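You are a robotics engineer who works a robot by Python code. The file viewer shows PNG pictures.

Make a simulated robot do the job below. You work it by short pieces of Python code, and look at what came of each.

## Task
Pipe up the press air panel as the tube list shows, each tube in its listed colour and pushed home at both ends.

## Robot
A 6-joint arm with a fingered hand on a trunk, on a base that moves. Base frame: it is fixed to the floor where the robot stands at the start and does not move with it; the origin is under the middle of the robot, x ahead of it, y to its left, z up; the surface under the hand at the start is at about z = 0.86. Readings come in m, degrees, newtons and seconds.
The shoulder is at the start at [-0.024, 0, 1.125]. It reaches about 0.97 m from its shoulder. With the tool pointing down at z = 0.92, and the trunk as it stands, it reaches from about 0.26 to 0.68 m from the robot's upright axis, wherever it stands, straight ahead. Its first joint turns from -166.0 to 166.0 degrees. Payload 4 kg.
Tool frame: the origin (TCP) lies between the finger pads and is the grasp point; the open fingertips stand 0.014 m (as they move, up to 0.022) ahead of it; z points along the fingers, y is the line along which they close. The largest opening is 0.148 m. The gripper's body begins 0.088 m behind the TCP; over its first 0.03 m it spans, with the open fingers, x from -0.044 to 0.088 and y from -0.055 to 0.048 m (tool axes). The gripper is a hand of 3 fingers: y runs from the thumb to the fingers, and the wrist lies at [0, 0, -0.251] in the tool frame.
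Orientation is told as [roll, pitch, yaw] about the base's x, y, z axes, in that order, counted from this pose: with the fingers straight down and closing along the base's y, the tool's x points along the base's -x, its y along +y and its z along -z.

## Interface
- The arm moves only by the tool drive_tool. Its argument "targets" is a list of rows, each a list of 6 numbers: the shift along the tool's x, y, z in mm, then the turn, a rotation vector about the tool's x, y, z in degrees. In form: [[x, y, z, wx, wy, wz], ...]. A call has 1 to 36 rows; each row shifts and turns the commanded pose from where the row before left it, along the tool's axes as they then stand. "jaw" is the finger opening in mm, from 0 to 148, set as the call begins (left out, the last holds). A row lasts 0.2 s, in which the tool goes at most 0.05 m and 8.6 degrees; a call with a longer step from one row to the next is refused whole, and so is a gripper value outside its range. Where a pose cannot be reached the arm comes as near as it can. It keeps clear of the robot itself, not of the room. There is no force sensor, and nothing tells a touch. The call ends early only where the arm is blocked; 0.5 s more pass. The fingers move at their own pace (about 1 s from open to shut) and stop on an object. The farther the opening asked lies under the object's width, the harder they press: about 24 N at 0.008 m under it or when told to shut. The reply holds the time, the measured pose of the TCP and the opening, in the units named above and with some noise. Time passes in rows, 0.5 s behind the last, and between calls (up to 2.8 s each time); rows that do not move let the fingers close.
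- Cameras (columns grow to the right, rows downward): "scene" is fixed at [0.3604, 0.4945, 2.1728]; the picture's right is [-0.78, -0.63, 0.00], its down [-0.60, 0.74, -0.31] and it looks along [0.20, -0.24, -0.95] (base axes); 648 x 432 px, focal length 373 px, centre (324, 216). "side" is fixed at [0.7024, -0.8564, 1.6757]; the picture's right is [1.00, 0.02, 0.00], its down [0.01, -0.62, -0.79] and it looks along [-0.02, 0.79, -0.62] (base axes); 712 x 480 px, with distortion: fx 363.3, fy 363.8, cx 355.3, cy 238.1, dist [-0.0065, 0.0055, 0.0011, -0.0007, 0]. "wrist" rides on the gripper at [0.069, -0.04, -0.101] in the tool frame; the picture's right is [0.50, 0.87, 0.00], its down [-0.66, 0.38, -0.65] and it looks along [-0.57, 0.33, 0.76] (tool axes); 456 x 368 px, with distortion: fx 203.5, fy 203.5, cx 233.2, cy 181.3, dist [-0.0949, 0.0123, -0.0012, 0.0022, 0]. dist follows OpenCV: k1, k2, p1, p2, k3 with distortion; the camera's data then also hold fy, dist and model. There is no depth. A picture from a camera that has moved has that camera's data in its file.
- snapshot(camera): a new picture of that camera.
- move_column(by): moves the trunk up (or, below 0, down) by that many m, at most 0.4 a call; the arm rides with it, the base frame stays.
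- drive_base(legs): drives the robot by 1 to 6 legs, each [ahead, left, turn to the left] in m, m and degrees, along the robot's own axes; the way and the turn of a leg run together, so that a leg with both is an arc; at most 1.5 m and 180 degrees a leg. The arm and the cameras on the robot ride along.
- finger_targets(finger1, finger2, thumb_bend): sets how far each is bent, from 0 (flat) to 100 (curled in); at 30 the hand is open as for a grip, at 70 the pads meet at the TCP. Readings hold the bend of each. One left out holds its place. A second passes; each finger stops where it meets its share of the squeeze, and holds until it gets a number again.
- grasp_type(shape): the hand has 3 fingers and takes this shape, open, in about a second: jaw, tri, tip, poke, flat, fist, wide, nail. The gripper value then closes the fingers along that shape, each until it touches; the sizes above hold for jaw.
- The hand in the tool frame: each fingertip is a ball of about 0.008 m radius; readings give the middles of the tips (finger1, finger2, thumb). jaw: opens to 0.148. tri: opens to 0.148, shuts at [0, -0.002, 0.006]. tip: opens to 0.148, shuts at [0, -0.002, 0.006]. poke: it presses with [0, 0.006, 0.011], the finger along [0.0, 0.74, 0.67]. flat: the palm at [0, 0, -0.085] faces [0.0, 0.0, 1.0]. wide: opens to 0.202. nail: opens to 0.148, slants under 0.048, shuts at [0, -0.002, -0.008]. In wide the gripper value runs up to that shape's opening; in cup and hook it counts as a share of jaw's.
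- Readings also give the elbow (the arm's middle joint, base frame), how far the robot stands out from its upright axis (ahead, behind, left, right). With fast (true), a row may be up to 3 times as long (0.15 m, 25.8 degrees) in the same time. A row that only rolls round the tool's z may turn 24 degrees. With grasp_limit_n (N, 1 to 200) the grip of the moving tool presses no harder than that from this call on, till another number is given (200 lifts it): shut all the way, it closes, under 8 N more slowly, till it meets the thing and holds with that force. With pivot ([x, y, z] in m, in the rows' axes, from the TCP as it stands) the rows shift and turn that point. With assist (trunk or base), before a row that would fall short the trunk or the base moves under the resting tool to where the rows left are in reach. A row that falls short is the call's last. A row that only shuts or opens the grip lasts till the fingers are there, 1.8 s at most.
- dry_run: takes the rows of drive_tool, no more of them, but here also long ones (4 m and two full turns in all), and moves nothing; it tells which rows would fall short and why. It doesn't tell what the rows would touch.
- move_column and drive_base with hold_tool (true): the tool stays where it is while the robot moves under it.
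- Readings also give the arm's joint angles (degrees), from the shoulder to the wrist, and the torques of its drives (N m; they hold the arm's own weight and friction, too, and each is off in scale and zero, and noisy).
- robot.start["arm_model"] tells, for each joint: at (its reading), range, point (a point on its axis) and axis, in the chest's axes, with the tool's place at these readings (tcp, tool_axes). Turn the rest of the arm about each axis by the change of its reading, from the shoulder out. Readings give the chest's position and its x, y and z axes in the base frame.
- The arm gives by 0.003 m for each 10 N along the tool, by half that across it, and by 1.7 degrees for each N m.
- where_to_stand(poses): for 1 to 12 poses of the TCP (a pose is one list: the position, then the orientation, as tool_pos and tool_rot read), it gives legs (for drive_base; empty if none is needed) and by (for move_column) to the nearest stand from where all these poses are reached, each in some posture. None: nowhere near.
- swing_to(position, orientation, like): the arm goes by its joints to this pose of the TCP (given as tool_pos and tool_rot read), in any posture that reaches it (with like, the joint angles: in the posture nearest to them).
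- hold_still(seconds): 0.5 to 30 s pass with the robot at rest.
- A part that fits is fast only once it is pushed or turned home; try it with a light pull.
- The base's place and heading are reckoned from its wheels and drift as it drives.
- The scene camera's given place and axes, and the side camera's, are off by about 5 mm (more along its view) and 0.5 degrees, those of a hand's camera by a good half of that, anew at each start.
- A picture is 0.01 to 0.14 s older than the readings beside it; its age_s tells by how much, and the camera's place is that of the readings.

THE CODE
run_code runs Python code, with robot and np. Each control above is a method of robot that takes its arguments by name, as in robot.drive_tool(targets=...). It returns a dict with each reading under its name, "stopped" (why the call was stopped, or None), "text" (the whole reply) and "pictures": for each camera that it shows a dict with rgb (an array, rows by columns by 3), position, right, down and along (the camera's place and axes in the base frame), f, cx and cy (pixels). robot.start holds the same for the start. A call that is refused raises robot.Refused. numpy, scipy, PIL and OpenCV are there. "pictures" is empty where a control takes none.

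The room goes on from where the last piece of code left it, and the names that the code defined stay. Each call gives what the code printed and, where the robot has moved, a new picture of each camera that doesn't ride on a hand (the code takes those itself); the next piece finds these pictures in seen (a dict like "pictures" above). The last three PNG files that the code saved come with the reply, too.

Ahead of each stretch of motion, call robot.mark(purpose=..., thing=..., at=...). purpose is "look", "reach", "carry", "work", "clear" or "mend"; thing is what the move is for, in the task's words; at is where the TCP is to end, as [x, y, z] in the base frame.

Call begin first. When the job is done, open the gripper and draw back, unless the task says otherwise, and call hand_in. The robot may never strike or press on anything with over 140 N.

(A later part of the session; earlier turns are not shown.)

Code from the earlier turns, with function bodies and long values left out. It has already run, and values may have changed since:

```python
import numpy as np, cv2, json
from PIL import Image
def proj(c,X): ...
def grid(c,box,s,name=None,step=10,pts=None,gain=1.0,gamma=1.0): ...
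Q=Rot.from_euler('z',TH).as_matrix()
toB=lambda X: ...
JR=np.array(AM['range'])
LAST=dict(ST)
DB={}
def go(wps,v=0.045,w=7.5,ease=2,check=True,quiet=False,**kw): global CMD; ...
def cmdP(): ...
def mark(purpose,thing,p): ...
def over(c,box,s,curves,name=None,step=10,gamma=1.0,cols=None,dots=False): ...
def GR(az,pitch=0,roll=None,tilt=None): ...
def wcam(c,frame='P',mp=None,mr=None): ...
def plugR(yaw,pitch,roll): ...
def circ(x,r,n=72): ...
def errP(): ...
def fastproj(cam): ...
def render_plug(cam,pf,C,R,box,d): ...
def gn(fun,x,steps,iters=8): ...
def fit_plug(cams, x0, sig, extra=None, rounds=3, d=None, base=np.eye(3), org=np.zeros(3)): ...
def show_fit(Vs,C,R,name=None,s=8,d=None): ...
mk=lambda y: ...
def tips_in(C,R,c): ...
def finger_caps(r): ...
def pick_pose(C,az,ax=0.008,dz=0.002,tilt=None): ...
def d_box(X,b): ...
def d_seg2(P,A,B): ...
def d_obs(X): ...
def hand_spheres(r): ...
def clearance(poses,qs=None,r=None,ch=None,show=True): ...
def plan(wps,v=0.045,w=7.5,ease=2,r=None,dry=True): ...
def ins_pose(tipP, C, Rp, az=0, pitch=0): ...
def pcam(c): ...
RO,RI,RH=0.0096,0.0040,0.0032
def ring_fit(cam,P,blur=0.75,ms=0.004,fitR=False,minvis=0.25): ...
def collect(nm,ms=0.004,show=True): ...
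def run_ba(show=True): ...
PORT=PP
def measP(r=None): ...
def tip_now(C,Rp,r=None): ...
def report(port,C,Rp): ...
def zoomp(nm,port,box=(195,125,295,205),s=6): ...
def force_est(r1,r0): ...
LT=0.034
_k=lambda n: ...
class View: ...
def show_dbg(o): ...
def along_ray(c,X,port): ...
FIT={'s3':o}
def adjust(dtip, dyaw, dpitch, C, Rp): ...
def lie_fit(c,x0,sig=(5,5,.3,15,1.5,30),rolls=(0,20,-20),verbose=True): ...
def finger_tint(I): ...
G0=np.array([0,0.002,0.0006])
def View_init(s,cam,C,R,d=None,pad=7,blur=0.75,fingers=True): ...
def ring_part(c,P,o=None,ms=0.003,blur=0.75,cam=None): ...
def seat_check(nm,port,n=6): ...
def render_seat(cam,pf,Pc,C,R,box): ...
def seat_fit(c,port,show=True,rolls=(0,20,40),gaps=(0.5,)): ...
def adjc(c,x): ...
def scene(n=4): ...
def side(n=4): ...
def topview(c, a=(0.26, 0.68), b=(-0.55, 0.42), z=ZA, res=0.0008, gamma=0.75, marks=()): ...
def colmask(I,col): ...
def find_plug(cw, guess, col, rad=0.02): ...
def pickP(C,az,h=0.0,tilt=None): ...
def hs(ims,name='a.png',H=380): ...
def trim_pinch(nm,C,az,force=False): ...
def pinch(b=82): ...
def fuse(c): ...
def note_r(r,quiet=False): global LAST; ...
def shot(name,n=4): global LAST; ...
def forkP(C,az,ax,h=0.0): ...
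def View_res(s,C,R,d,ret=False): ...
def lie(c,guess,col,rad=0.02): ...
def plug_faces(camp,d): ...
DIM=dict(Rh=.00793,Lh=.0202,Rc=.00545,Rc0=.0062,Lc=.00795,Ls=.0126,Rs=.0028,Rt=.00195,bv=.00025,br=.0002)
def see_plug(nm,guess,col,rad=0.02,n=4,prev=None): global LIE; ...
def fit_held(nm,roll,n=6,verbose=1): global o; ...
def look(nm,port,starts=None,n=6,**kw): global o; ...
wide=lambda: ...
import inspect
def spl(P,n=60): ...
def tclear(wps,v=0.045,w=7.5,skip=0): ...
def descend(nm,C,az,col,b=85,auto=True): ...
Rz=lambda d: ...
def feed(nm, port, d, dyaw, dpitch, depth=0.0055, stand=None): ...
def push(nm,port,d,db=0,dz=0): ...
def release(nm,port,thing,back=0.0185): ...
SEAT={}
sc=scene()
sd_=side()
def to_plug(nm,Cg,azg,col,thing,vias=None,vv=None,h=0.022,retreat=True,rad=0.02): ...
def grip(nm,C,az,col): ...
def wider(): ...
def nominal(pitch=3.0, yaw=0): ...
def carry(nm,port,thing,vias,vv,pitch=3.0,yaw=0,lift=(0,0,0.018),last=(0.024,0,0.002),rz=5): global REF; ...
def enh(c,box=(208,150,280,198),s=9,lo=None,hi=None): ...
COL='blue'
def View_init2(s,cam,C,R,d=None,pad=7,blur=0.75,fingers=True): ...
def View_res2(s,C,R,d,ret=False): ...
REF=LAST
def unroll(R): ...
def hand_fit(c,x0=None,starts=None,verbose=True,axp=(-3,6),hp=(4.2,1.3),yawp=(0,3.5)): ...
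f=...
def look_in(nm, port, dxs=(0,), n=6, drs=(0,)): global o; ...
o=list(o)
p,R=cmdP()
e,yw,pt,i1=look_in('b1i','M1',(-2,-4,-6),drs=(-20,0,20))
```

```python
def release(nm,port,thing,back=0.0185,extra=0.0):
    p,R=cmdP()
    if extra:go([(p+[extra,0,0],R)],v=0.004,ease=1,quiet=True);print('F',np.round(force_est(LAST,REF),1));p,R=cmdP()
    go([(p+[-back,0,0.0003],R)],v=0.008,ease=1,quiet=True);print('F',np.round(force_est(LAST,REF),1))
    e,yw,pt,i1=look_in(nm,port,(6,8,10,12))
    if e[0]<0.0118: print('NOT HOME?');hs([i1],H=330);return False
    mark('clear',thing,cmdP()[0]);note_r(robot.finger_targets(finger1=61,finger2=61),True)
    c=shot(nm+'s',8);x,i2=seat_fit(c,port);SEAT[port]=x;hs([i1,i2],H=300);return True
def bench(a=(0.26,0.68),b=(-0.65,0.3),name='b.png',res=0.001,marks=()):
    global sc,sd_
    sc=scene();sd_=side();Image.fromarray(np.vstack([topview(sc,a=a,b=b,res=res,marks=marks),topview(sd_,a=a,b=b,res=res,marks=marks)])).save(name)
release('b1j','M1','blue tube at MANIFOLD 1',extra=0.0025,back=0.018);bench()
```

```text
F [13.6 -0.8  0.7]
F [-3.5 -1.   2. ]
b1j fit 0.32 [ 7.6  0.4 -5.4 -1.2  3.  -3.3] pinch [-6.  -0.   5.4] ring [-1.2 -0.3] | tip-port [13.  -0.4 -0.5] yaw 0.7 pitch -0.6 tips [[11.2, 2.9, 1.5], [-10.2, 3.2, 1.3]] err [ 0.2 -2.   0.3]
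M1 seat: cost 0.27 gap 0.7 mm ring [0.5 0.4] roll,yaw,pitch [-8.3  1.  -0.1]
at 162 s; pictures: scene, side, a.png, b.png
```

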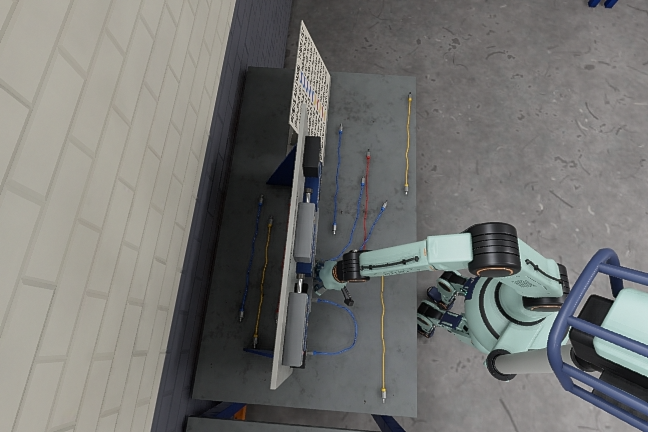

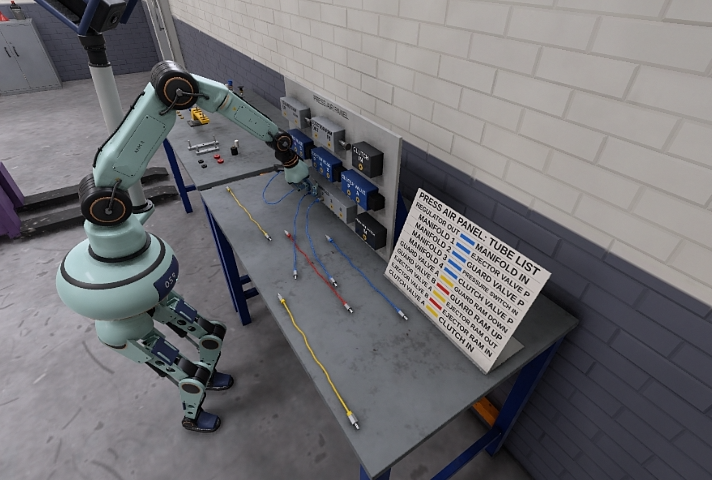

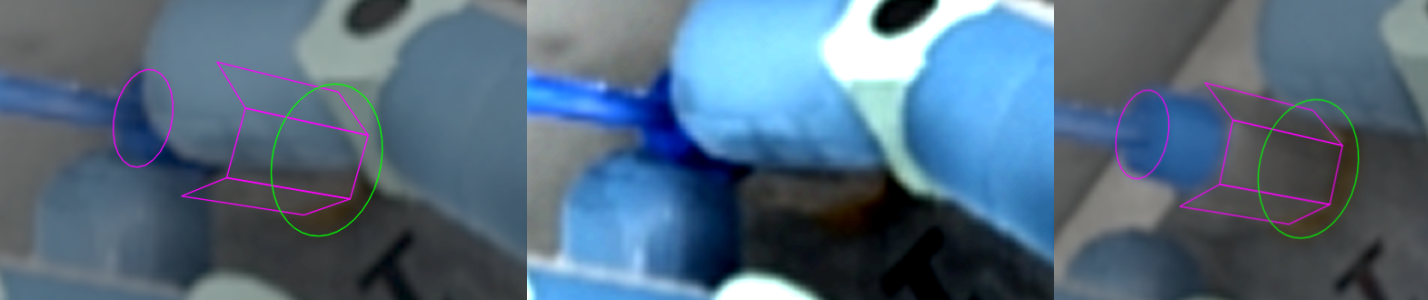

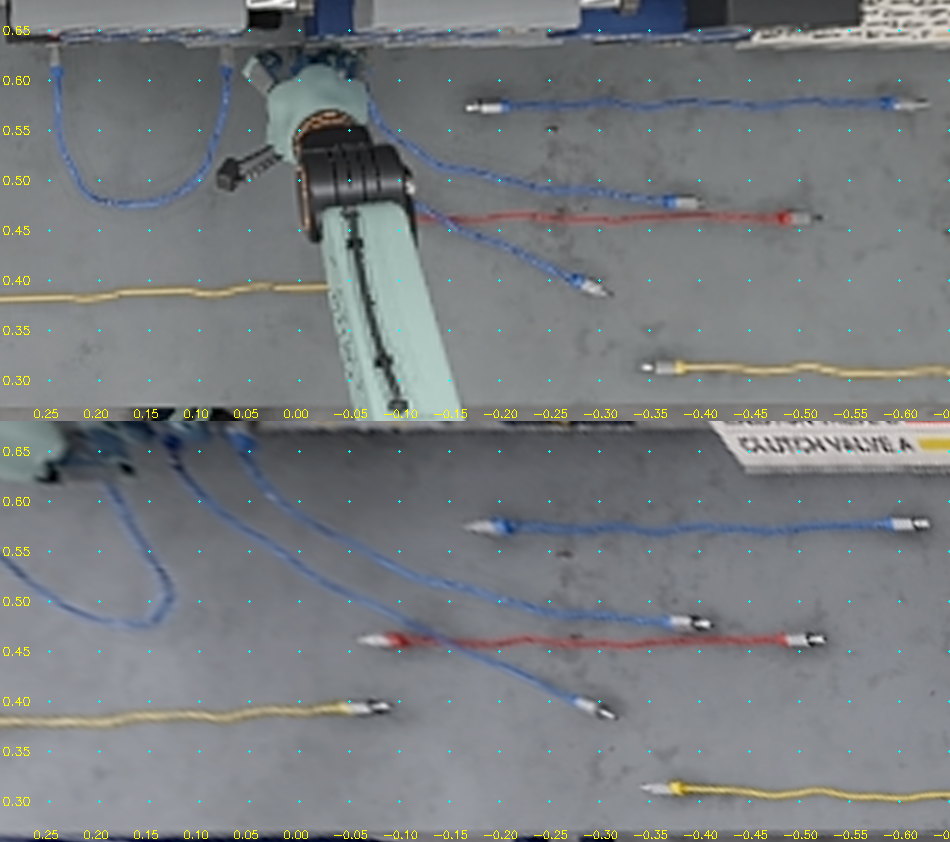

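```python
print(JR)
res=to_plug('b1k',(0.3935,-0.2855),-117,'blue','blue tube from MANIFOLD 1, free plug',vias=[(np.array([0.50,-0.09,0.985]),GR(-40))])
```

```text
[[-164.  164.]
 [ -84.  118.]
 [   0.    0.]
 [   2.  147.]
 [-164.  164.]
 [-115.  115.]
 [-172.  172.]]
tubes {} of 21
n 21 maxerr 0.0 qmin [-35.  18.   0.  98. -49.  23.   4.] qmax [-12.  34.   0. 116.  -8.  46. 125.] dq [ 2.  2.  0.  3.  8.  2. 13.]
clear mm: {'finger-man': (10, 0), 'hand-mid': (24, 0), 'finger-table': (25, 20)}
t 166.7 stop None P [ 0.3973 -0.2753  0.8941] err [-1.9 -1.1  0.5] q [-11.9, 33.8, 0.0, 103.7, -39.6, 44.5, 125.7]
b1k lie [ 397.7 -282.   867.6 -110.9    1.6   23.2] cost 0.38 tips [[10.8, 18.5, 25.3], [6.0, -26.4, 25.6]] err [-2.3 -1.7 -0. ]
at 167 s; pictures: scene, side, a.png
```

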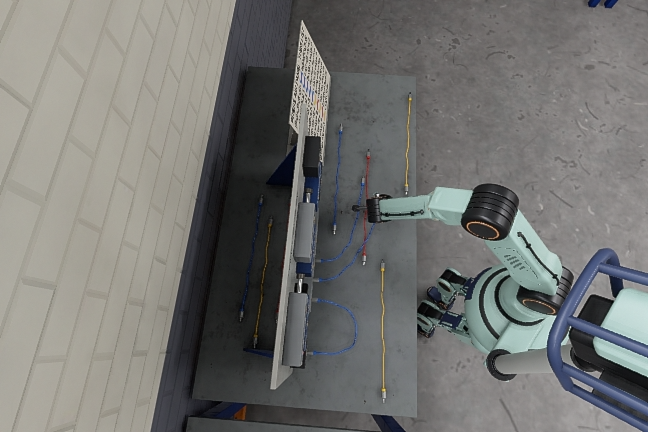

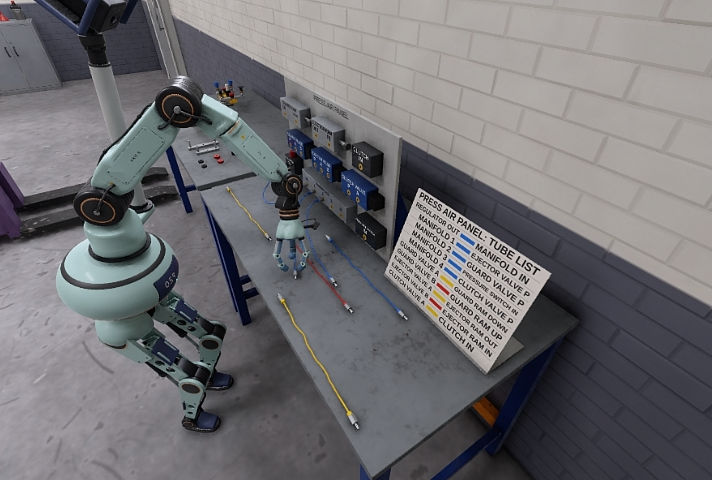

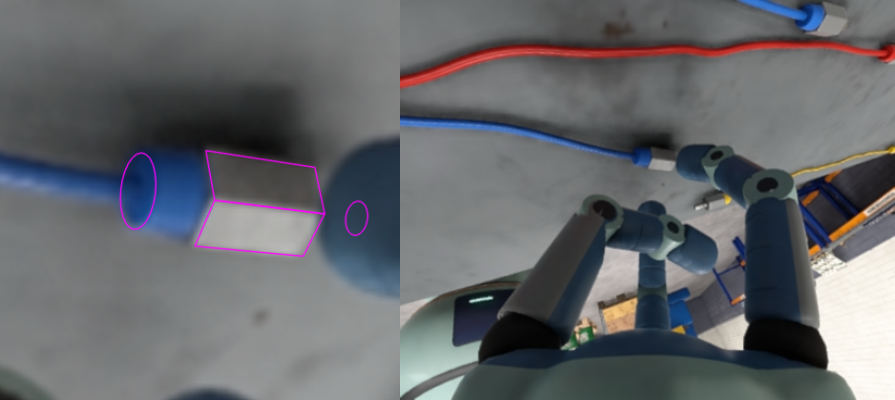

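```python
AX=-0.0014
def grip(nm,C,az,col):
    global COL
    COL=col;C,az,ims=descend(nm,C,az,col)
    tp=tips_in(C,plugR(az,0,0),{'r':LAST})[:2].mean(0)
    if not(-0.3<tp[0]<3.2 and abs(tp[1])<2.2 and 2.6<tp[2]<5.8):print('not placed',tp);hs(ims,H=300);return False
    t=pinch(85);fit_held(nm+'h',LIE[5]);hs(ims+[enh(DB[nm+'h'],(208,148,296,198),6.6),show_fit(o[2],o[3],o[4])],H=300)
    return (t[0,0]-t[1,0])/2>9.7 and abs(t[0,1]-t[1,1])<3
print(grip('b1l',*res,'blue'))
```

```text
b1l lie [ 399.4 -281.2  867.7 -111.9    0.2   23.4] cost 0.43 tips [[1.7, 22.7, 3.7], [2.4, -22.4, 4.1]] err [-1.2 -1.4  0.4]
trim mm [0.7 0.3 0. ] deg 1.0
pinch [[9.4, 1.9, 0.9], [-10.7, 1.9, -0.1]] [71.0, 71.0, 100.0] dz 1.0
0.355 [ 6.3  0.1 -4.8  1.8  6.3 75.1] tip [40.1  1.2 -1.1] pinch at [-5.9 -0.6  5.6]
0.393 [ 6.1 -0.2 -4.4  0.5  8.5 16.6] tip [39.8  0.1  0.7] pinch at [-5.6 -0.3  5.4]
0.405 [ 5.9 -0.4 -4.4 -1.   6.4 16.7] tip [39.7 -0.9 -0.6] pinch at [-5.5 -0.4  5.2]
True
at 169 s; pictures: scene, side, a.png
```

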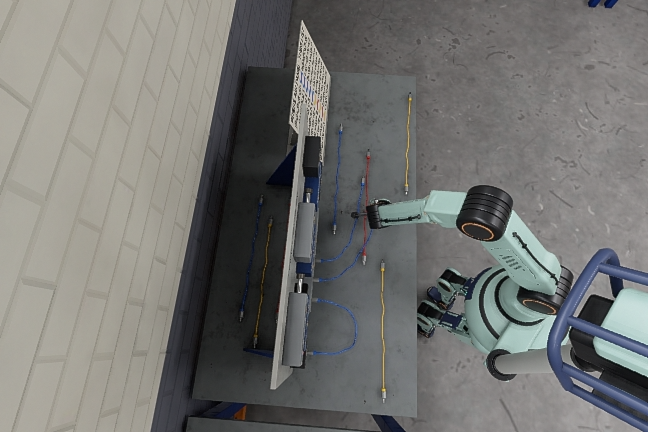

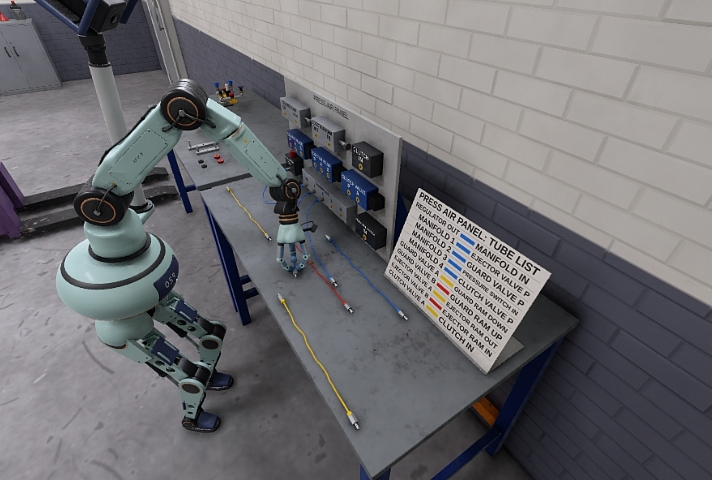

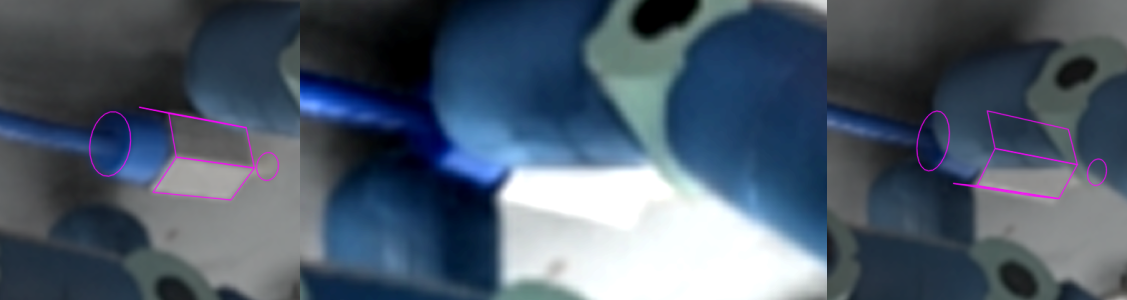

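```python
o=list(o);o[1]=o[1].copy();o[1][5]=(o[1][5]+30)%60-30
res=carry('b1m','EV_P','blue tube, second plug to EJECTOR VALVE P',[(np.array([0.435,-0.235,0.95]),GR(-80)),(np.array([0.50,-0.12,1.035]),GR(-32))],[0.035,0.04],pitch=4.0,last=(0.026,0.008,0.002),rz=-4)
```

```text
tubes {} of 20
n 20 maxerr 0.0 qmin [-35.  12.   0.  95. -47.  27.   5.] qmax [-13.  35.   0. 115.  -7.  41. 125.] dq [ 2.  3.  0.  4.  6.  3. 11.]
clear mm: {'finger-table': (6, 0), 'finger-mid': (28, 19)}
t 173.4 stop None P [ 0.5847 -0.0027  1.0666] err [-0.1 -1.4 -0.9] q [-34.7, 19.7, 0.0, 94.8, -7.2, 38.2, 5.0]
0.588 [ 7.   0.1 -4.6 -0.2  9.6 18.6] tip [40.6 -0.   1. ] pinch at [-6.2 -0.3  5.8]
0.591 [ 7.3 -0.1 -4.9 -0.5  9.1 19.1] tip [40.9 -0.4  0.5] pinch at [-6.5 -0.1  6.1]
0.615 [ 7.1  0.1 -4.6 -0.3  8.9 14.3] tip [40.7 -0.1  0.6] pinch at [-6.3 -0.3  5.8]
0.617 [ 7.2 -0.1 -4.8  0.2  9.4 17.6] tip [40.8  0.1  0.8] pinch at [-6.4 -0.1  6. ]
0.617 [ 6.9  0.1 -4.4  0.   8.3 17.8] tip [40.5  0.1  0.5] pinch at [-6.2 -0.3  5.4]
0.618 [ 7.2  0.  -4.7 -0.8  8.5 17.1] tip [40.8 -0.4  0.3] pinch at [-6.4 -0.3  5.8]
b1m fit 0.59 [ 7.   0.1 -4.6 -0.2  9.6 18.6] pinch [-6.2 -0.3  5.8] | ring [ 0.9 -0.6] area 5 con 47 | tip-port [-3.9 -0.7  2.3] tip-ring [-3.9 -0.7  2.3] yaw -1.4 pitch 5.7 tips [[9.4, 1.9, 0.9], [-9.7, 2.1, 0.1]] err [ 0.1 -1.5 -1.2]
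b1m M_IN [-0.1  1.4] vis 1.02 cost 0.43 con 23 dist 0.237
b1m M1 [0.6 1.5] vis 1.01 cost 0.38 con 22 dist 0.244
b1m M2 [1.6 1.7] vis 1.02 cost 0.40 con 22 dist 0.266
b1m M3 [ 0.3 -0.1] vis 1.02 cost 0.35 con 73 dist 0.301
b1m GV_B [ 0.3 -0.5] vis 1.01 cost 0.56 con 85 dist 0.152
b1m CV_P [ 2.5 -2.3] vis 0.29 cost 0.28 con 77 dist 0.341
at 173 s; pictures: scene, side, a.png
```

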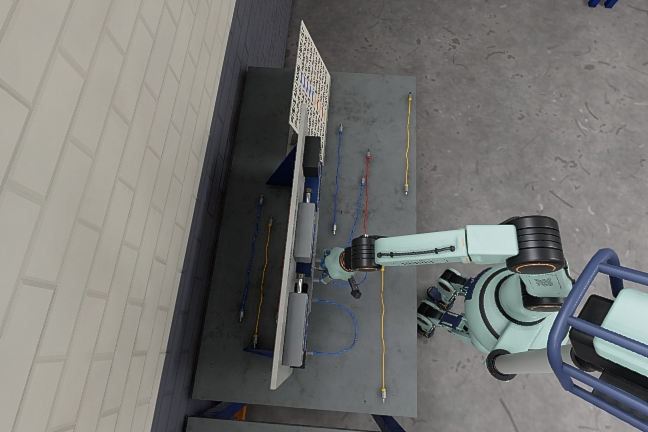

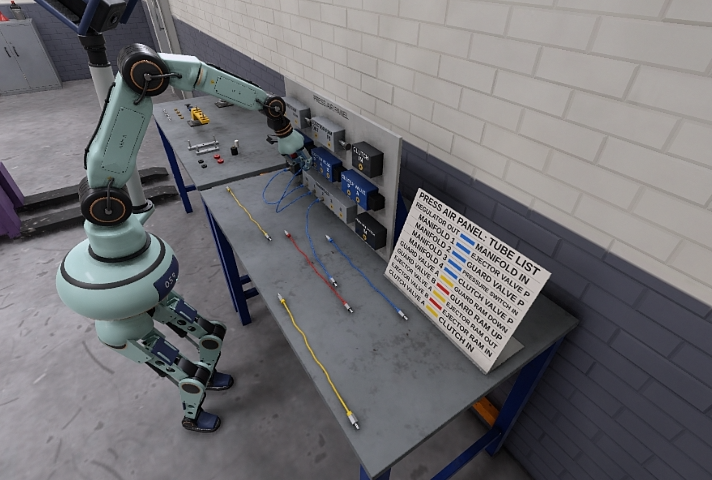

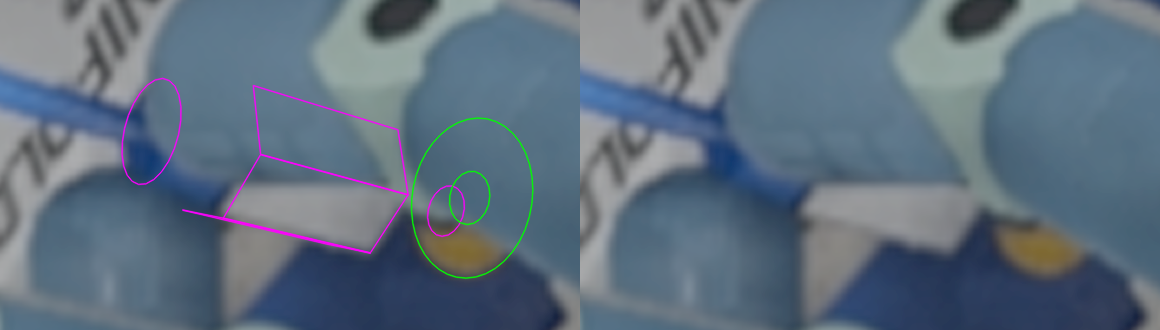

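```python
def chk(dyaw,dpitch,port):
    t,yw,pt=tip_now(o[3],o[4]);p1,R1=adjust(PORT[port]-t+[0.014+0.007,0,0],dyaw,dpitch,o[3],o[4]);return clearance([(toB(p1),Q@R1)])
chk(1.2,-4.5,'EV_P');chk(0,0,'EV_P')
```

```text
clear mm: {'finger-mid': (-1, 0), 'finger-top': (20, 0), 'hand-top': (3, 0)}
clear mm: {'finger-mid': (3, 0), 'finger-top': (28, 0), 'hand-top': (12, 0)}
at 173 s; pictures: none, as the robot has not moved
```

```python
def feed(nm,port,d,dyaw,dpitch,depth=0.0055,rise=0):
    t,yw,pt=tip_now(o[3],o[4]);gap=PORT[port][0]-t[0]
    p1,R1=adjust([max(gap-0.0035,0),d[0]*1e-3,d[1]*1e-3],dyaw,dpitch,o[3],o[4])
    go([(p1,R1),(p1+[min(gap,0.0035)+depth+0.001,0,rise],R1)],v=0.005,w=2.5,ease=1,quiet=True);print('F',np.round(force_est(LAST,REF),1))
    return look(nm,port,starts=[o[1]+[dx,0,0,0,dp,0] for dx in(0,-3,-6) for dp in(0,-3)])
mark('work','blue tube: push plug into EJECTOR VALVE P',cmdP()[0]+[0.02,0,0])
e,yw,pt,i1=feed('b1n','EV_P',(1.2,-2.3),1.2,-3.5);hs([i1],H=330)
```

```text
F [6.3 0.4 1.5]
b1n fit 0.64 [ 3.9  0.1 -5.1  0.   8.8 17.8] pinch [-7.  -0.5  6. ] | ring [ 0.6 -0.5] area 5 con 33 | tip-port [-0.1  0.2  1.2] tip-ring [-0.1  0.2  1.2] yaw 0.2 pitch 1.4 tips [[9.6, -1.5, -0.8], [-10.4, -1.7, -0.9]] err [-3.3 -2.   0.6]
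at 175 s; pictures: scene, side, a.png
```

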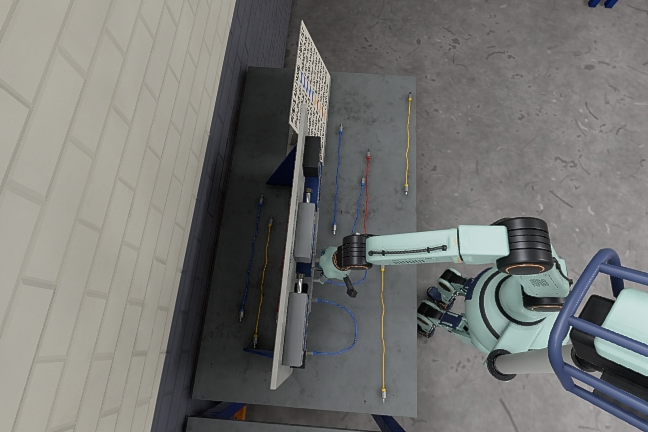

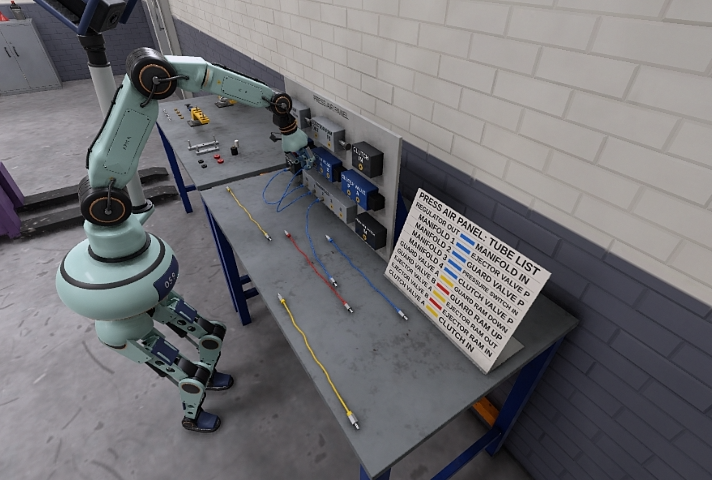

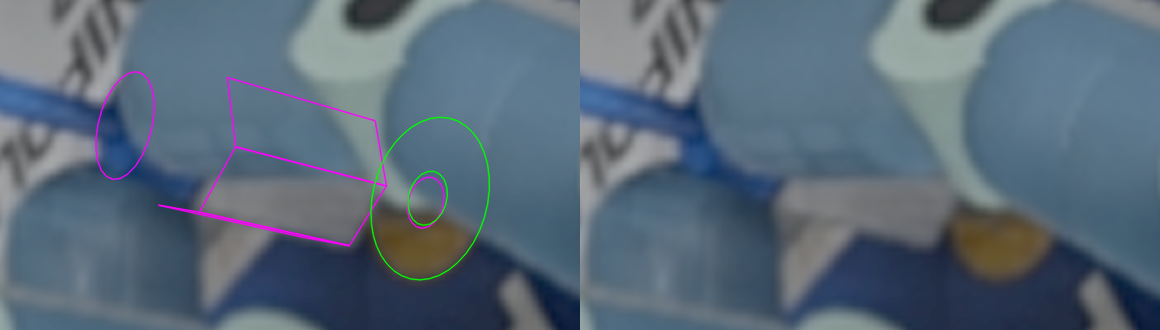

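```python
mark('mend','blue tube: re-aim plug at EJECTOR VALVE P',cmdP()[0]-[0.007,0,0.002])
p,R=cmdP();go([(p+[-0.0075,0.0004,-0.0016],R)],v=0.005,ease=1,quiet=True)
e,yw,pt,i1=look('b1o','EV_P',starts=[o[1]+[dx,0,0,0,dp,0] for dx in(2,4) for dp in(0,-3)],n=10);REF=LAST;hs([i1],H=330)
```

```text
b1o fit 0.55 [ 6.8  0.2 -5.   0.1  9.7 18.6] pinch [-6.6 -0.3  6.1] | ring [ 1.6 -0.3] area 33 con 42 | tip-port [-1.5  1.3 -0.3] tip-ring [-1.5 -0.2  0.1] yaw 0.2 pitch 2.4 tips [[10.2, 1.2, -0.3], [-10.4, 1.4, 1.1]] err [-0.1 -1.4  0.3]
at 176 s; pictures: scene, side, a.png
```

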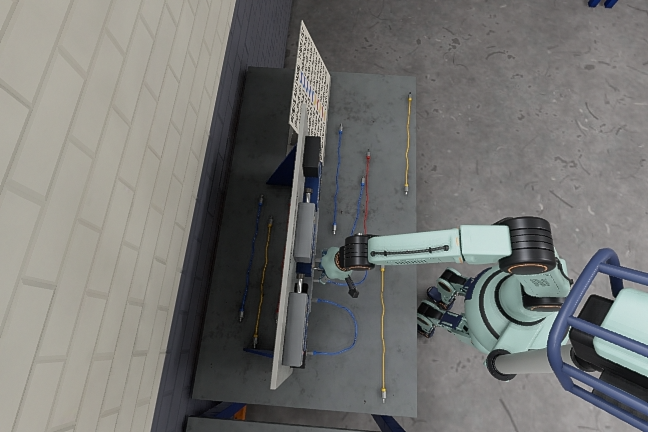

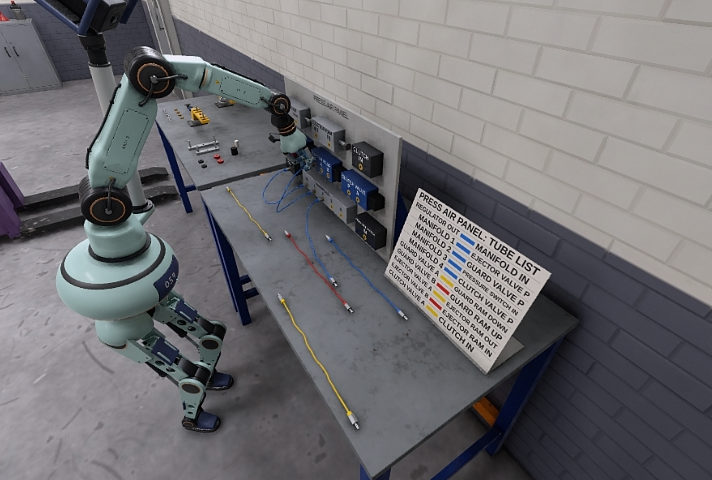

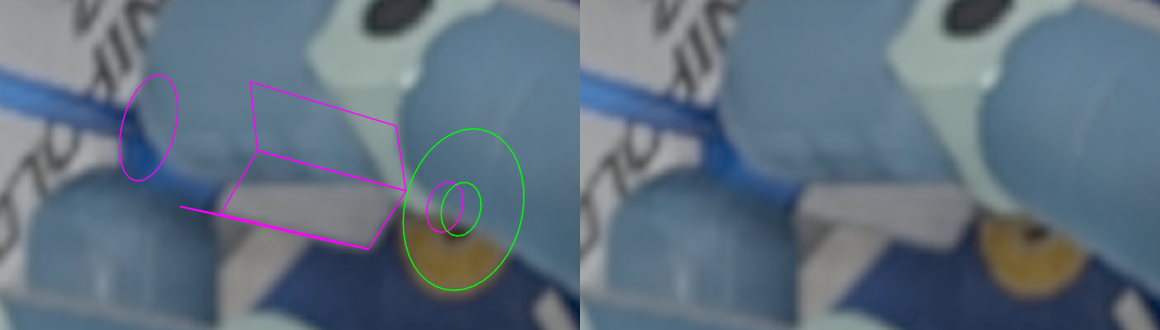

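```python
c=shot('b1p',24);ims=[]
for k,kf in(('b1m','b1m'),('b1n','b1n'),('b1p','b1o')):
    cw=wcam(DB[k]);u=proj(cw,PORT['EV_P'][None])[0];bx=(u[0]-18,u[1]-14,u[0]+14,u[1]+18);f=FIT[kf];tl=wcam(DB[k],'T')
    cv=[proj(cw,PORT['EV_P']+circ(0,RO,40)),proj(cw,PORT['EV_P']+circ(0,RH,20)),fastproj(tl)(circ(LT-0.001,0.003,20)@f[4].T+f[3])]
    ims.append(np.vstack([over(cw,bx,13,cv,None,0,gamma=0.6,cols=[(0,255,0),(0,255,0),(255,0,255)])[:400,:400],grid(cw,bx,13,None,0,gamma=0.6)[:400,:400]]))
    print(k,np.round(u,2),np.round((proj(cw,PORT['EV_P']+np.eye(3)*1e-3)-u),2).tolist(),np.round(measP(DB[k]['r'])[0],4))
Image.fromarray(np.hstack(ims)).save('a.png');Image.fromarray(cv2.resize(c['rgb'],None,fx=2,fy=2,interpolation=cv2.INTER_CUBIC)).save('b.png')
collect('b1p');collect('b1n');print(PORT['EV_P'],PORT['GV_B'],RO,RI,RH)
```

```text
b1m [278.54 177.4 ] [[0.86, 0.14], [0.77, -0.85], [0.57, 0.94]] [ 0.5849 -0.0028  1.0662]
b1n [272.18 177.45] [[0.93, 0.22], [0.79, -0.87], [0.5, 0.95]] [ 0.592  -0.0029  1.0683]
b1p [276.16 180.78] [[0.9, 0.21], [0.8, -0.85], [0.51, 0.95]] [ 0.5878 -0.0019  1.0665]
b1p M_IN [0.9 2.1] vis 1.02 cost 0.46 con 24 dist 0.238
b1p M1 [1.  1.8] vis 1.02 cost 0.39 con 22 dist 0.244
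b1p M2 [1.9 2.1] vis 1.02 cost 0.34 con 24 dist 0.267
b1p M3 [1.2 0. ] vis 1.04 cost 0.31 con 71 dist 0.302
b1p GV_B [0.9 0. ] vis 1.01 cost 0.62 con 86 dist 0.150
b1n M_IN [-0.3  0.8] vis 1.02 cost 0.41 con 22 dist 0.238
b1n M1 [0.5 1.2] vis 1.02 cost 0.33 con 22 dist 0.244
b1n M2 [0.8 1.3] vis 1.02 cost 0.31 con 21 dist 0.266
b1n M3 [-0.2 -0.3] vis 1.02 cost 0.30 con 68 dist 0.301
b1n GV_B [ 0.5 -0.4] vis 1.01 cost 0.53 con 85 dist 0.148
[ 0.6314 -0.003   1.0624] [0.6311 0.111  1.0624] 0.0096 0.004 0.0032
at 176 s; pictures: a.png, b.png
```

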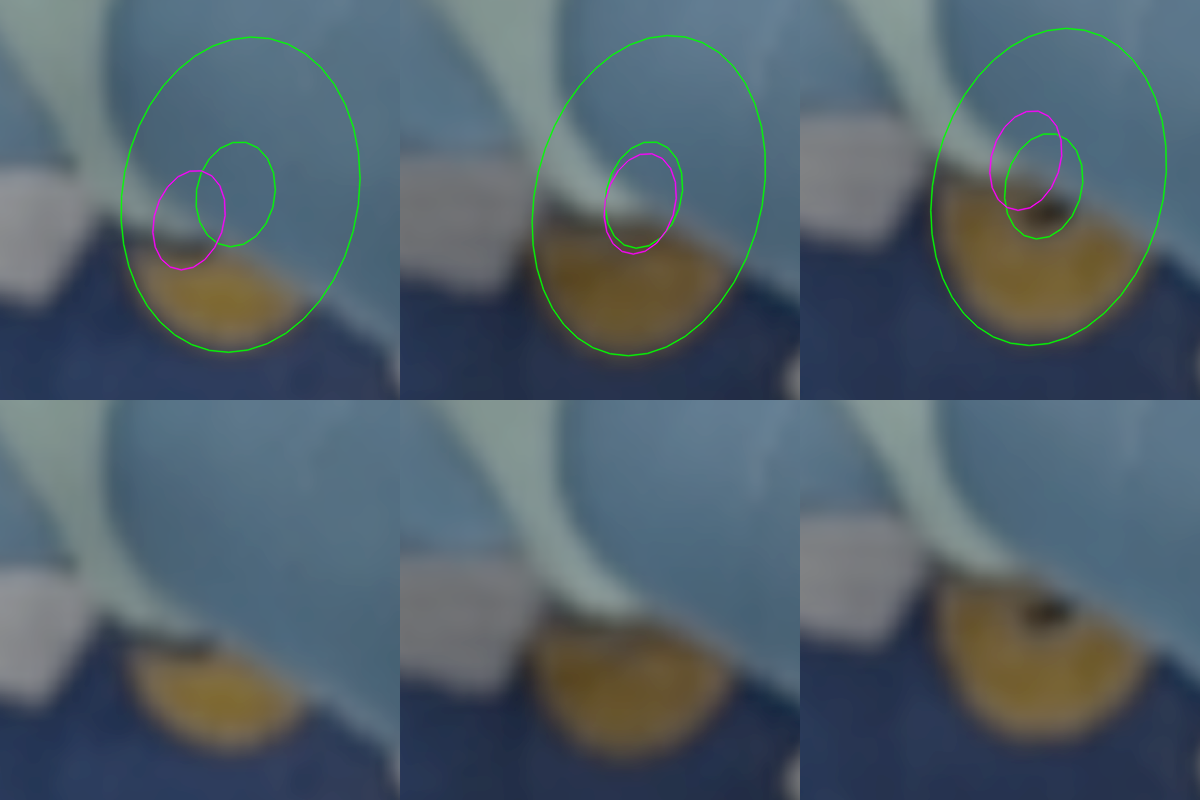

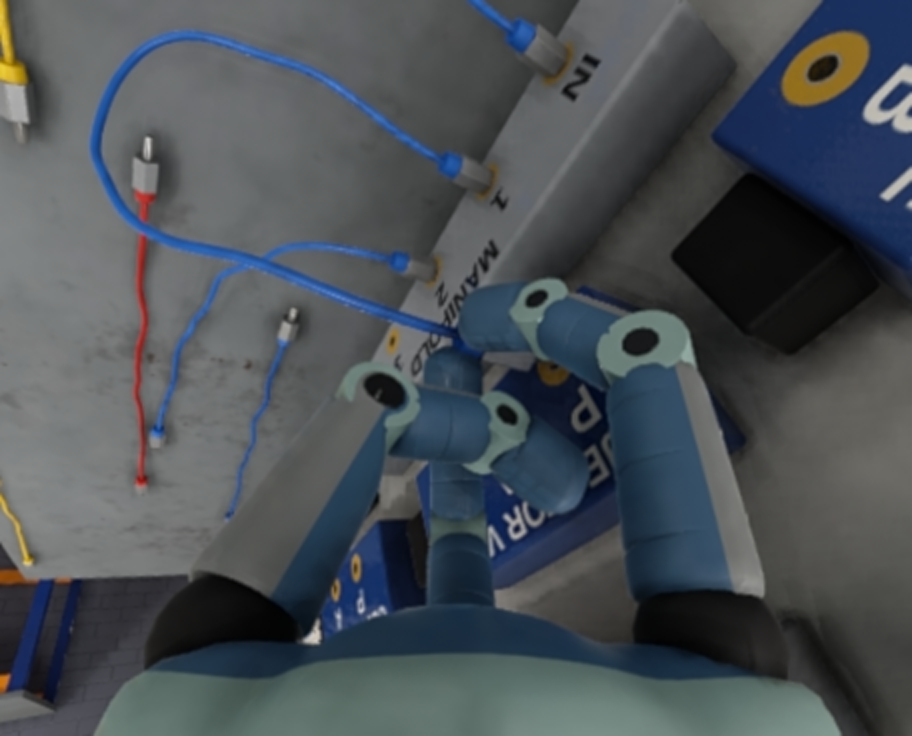

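```python
mark('work','blue tube: push plug into EJECTOR VALVE P',cmdP()[0]+[0.02,0,0])
p,R=cmdP();go([(p+[0.0085,0.0006,0.0],R)],v=0.004,ease=1,quiet=True);print('F',np.round(force_est(LAST,REF),1))
e,yw,pt,i1=look('b1q','EV_P',starts=[o[1]+[dx,0,0,0,dp,0] for dx in(0,-3) for dp in(0,-3)]);hs([i1],H=330)
```

```text
F [ 7.3  0.7 -0.1]
b1q fit 0.60 [ 3.5  0.2 -4.9 -0.2  7.9 18.5] pinch [-6.1 -0.9  6.2] | ring [ 1.6 -0.2] area 19 con 34 | tip-port [ 0.7  1.2 -0.7] tip-ring [ 0.7 -0.5 -0.6] yaw -0.0 pitch 0.4 tips [[9.9, -0.7, -1.3], [-11.2, -1.2, -1.2]] err [-3.1 -2.   0.5]
at 177 s; pictures: scene, side, a.png
```

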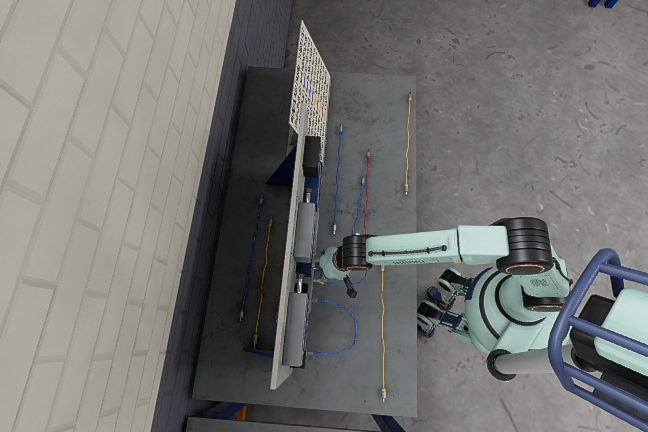

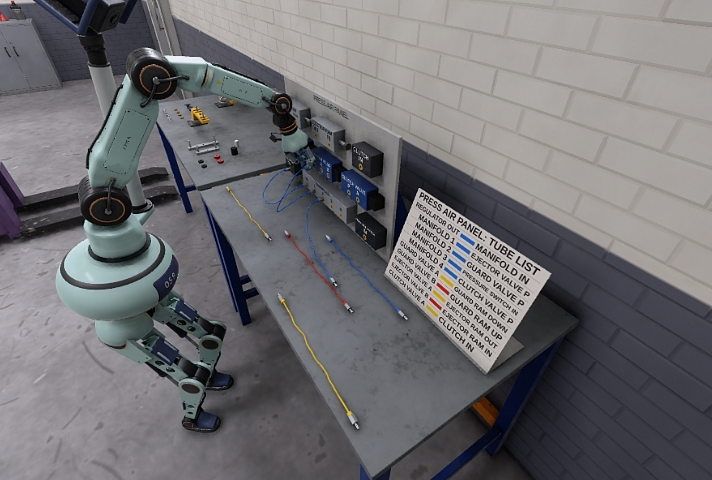

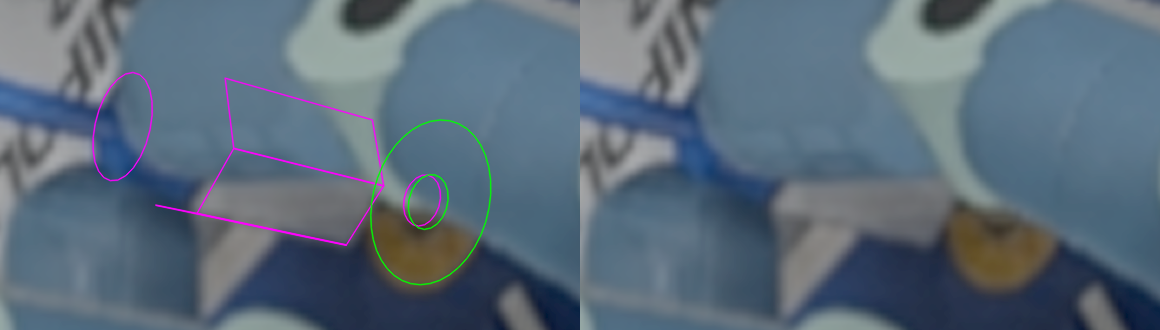

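```python
mark('mend','blue tube: re-aim plug at EJECTOR VALVE P',cmdP()[0]+[0.001,-0.0007,0.0006])
p,R=cmdP();s_=np.array([0,-0.0007,0.0006])
go([(p+s_+[-0.008,0,0],R)],v=0.006,ease=1,quiet=True)
go([(p+s_+[0.0005,0,0],R)],v=0.004,ease=1,quiet=True);print('F',np.round(force_est(LAST,REF),1))
e,yw,pt,i1=look('b1r','EV_P',starts=[o[1]+[dx,0,0,0,dp,0] for dx in(0,3) for dp in(0,-3)]);hs([i1],H=330)
```

```text
F [7.9 0.7 0.1]
b1r fit 0.57 [ 3.4  0.2 -4.8  0.5  8.8 18.6] pinch [-6.7 -0.8  6.2] | ring [1.2 0.5] area 6 con 35 | tip-port [0.6 0.8 0.8] tip-ring [0.6 0.8 0.8] yaw 0.6 pitch 1.3 tips [[10.0, -2.4, -1.5], [-11.2, -0.9, -1.4]] err [-3.6 -2.   0.8]
at 179 s; pictures: scene, side, a.png
```

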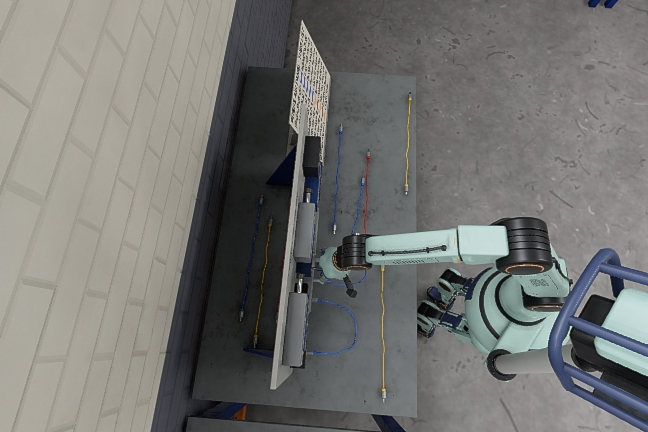

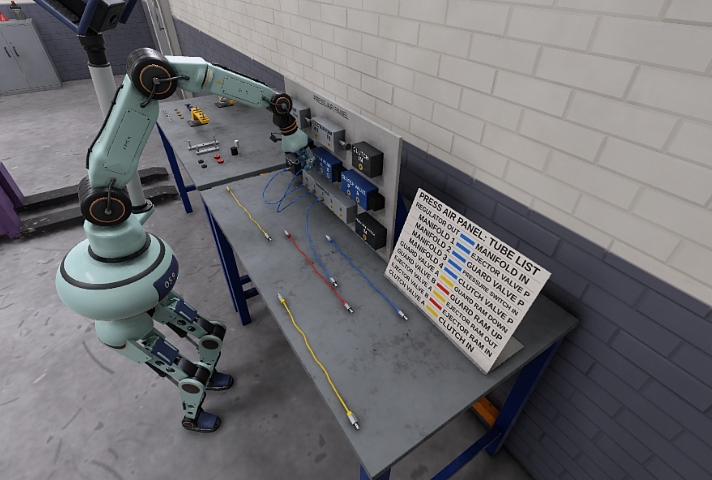

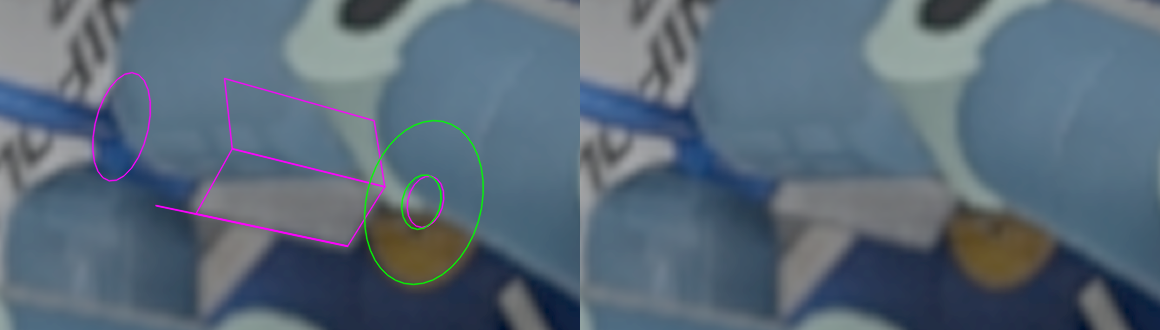

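```python
mark('mend','blue tube: re-aim plug at EJECTOR VALVE P',cmdP()[0]+[0,-0.0008,-0.0009])
p,R=cmdP();s_=np.array([0,-0.0008,-0.0009])
go([(p+s_+[-0.0085,0,0],R)],v=0.006,ease=1,quiet=True)
e,yw,pt,i0=look('b1s','EV_P',starts=[o[1]+[dx,0,0,0,dp,0] for dx in(3,) for dp in(0,-3)],n=10)
go([(p+s_+[0.0,0,0],R)],v=0.004,ease=1,quiet=True);print('F',np.round(force_est(LAST,REF),1))
e,yw,pt,i1=look('b1t','EV_P',starts=[o[1]+[dx,0,0,0,dp,0] for dx in(0,-3) for dp in(0,-3)]);Image.fromarray(np.vstack([i0,i1])).save('a.png')
```

```text
b1s fit 0.55 [ 6.5  0.3 -4.5  0.6 10.  16.7] pinch [-6.6 -0.2  6.3] | ring [ 0.4 -1.9] area 32 con 41 | tip-port [-2.7  1.1 -0.8] tip-ring [-2.7  0.7  1.1] yaw 0.6 pitch 2.6 tips [[9.9, 0.8, -0.2], [-9.8, 1.7, -0.7]] err [-1.5 -1.1 -0.5]
F [7.3 0.6 0.3]
b1t fit 0.55 [ 3.9  0.3 -4.9  1.3 10.4 16.9] pinch [-6.  -0.2  6.3] | ring [ 0.9 -0.5] area 20 con 35 | tip-port [ 0.8  0.5 -0. ] tip-ring [ 0.8 -0.4  0.5] yaw 1.3 pitch 2.9 tips [[9.7, -0.8, -0.5], [-9.9, -0.7, -1.4]] err [-3.9 -2.   0.1]
at 181 s; pictures: scene, side, a.png
```

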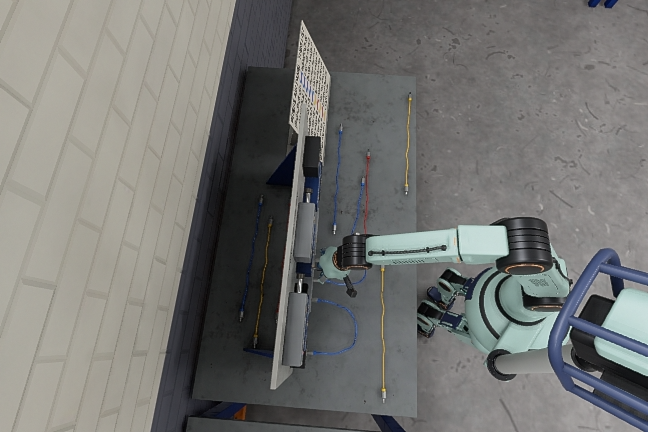

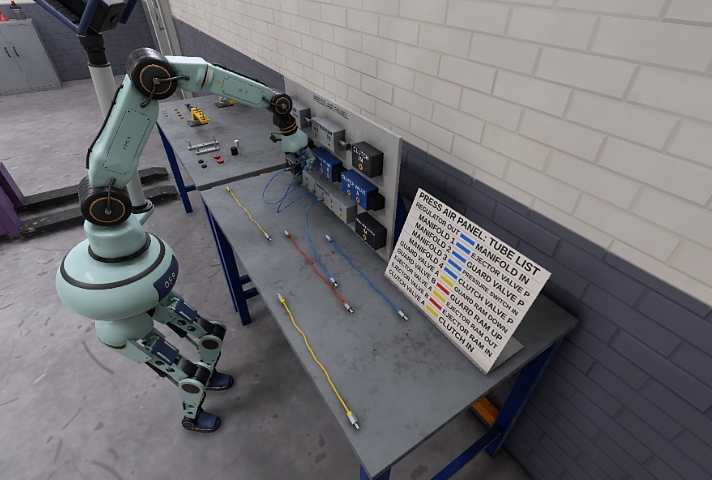

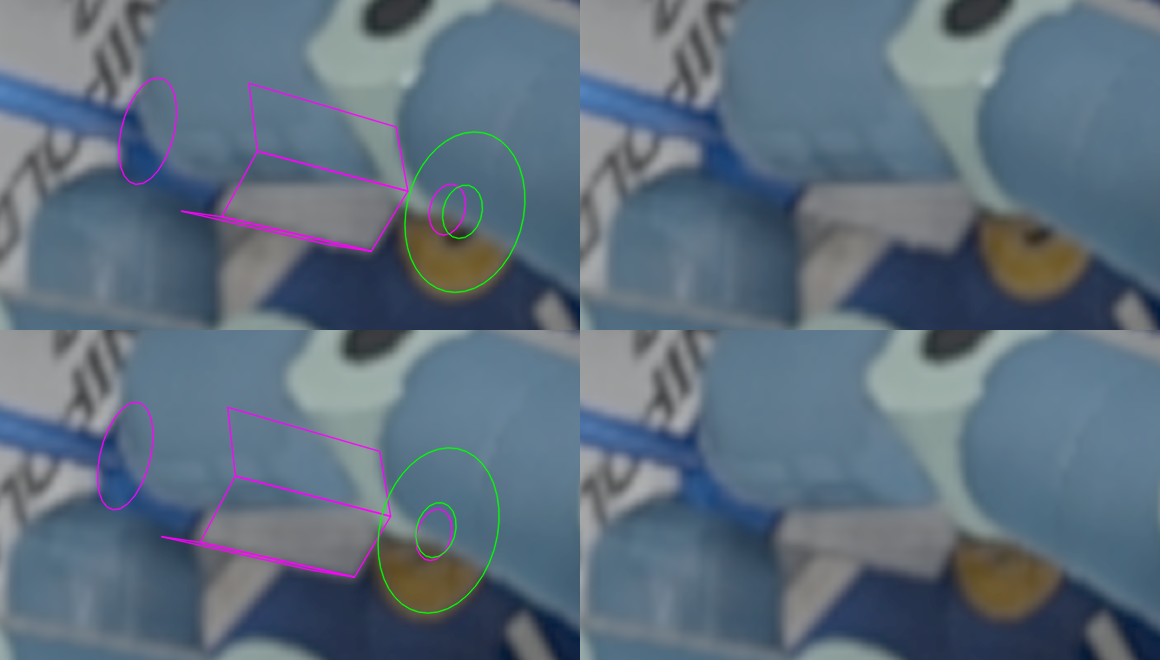

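```python
c=shot('b1u',32)
def zoomport(k,kf,port,s=14,w=30,h=26,sharp=1.0):
    cw=wcam(DB[k]);u=proj(cw,PORT[port][None])[0];bx=(int(u[0])-18,int(u[1])-8,int(u[0])+12,int(u[1])+16);f=FIT[kf];tl=wcam(DB[k],'T')
    I=cw['rgb'].astype(np.float32);I=I+sharp*(I-cv2.GaussianBlur(I,(0,0),1.0));sub=I[bx[1]:bx[3],bx[0]:bx[2]];I=np.clip(I/np.percentile(sub,99)*235,0,255).astype(np.uint8);c2=dict(cw);c2['rgb']=I
    cv=[proj(cw,PORT[port]+circ(0,RO,40)),proj(cw,PORT[port]+circ(0,RH,20)),fastproj(tl)(circ(LT,0.003,20)@f[4].T+f[3])]
    a=over(c2,bx,s,cv,None,0,cols=[(0,255,0),(0,255,0),(255,0,255)]);cv2.putText(a,k,(4,16),0,.6,(255,255,255),1)
    return np.vstack([a,grid(c2,bx,s,None,0)])
Image.fromarray(np.hstack([zoomport(*x,'EV_P') for x in(('b1n','b1n'),('b1q','b1q'),('b1r','b1r'),('b1u','b1t'))])).save('a.png')
Image.fromarray(np.hstack([zoomport('b1p','b1o','EV_P'),zoomport('b1s','b1s','EV_P'),zoomport('a3a','a3a','M_IN'),zoomport('a3b','a3b','M_IN')])).save('b.png')
print([k for k in DB])
```

```text
['start', 'h1', 'h2', 'h3', 'h4', 'h5', 'g1', 'g2', 'g3', 'g4', 'k1', 'k2', 'k3', 'r1', 'r2', 'r3', 'r4', 'm0', 'm1', 'n1', 'n2', 'n3', 's1', 's2', 's3', 's4', 's5', 's6', 't0', 't1', 'u1', 'u2', 'u3', 'v1', 'v2', 'v3', 'v4', 'v5', 'v6', 'v7', 'v8', 'a2h', 'a2d', 'a2p', 'a2i', 'a2j', 'a2k', 'a2l', 'a2m', 'a2n', 'a2o', 'a2q', 'a2r', 'a2s', 'a2t', 'a2u', 'a2v', 'a2w', 'a2x', 'a2y', 'a2z', 'a3a', 'a3b', 'a3c', 'a3d', 'a3e', 'a3f', 'a3g', 'a3h', 'a3i', 'b2a', 'b2b', 'b2c', 'b2d', 'b2e', 'b2f', 'b2g', 'b2gs', 'b1a', 'b1b', 'b1b2', 'b1bh', 'b1d', 'b1e', 'b1f', 'b1g', 'b1h', 'b1i', 'b1j', 'b1js', 'b1k', 'b1l', 'b1lh', 'b1m', 'b1n', 'b1o', 'b1p', 'b1q', 'b1r', 'b1s', 'b1t', 'b1u']
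at 181 s; pictures: a.png, b.png
```

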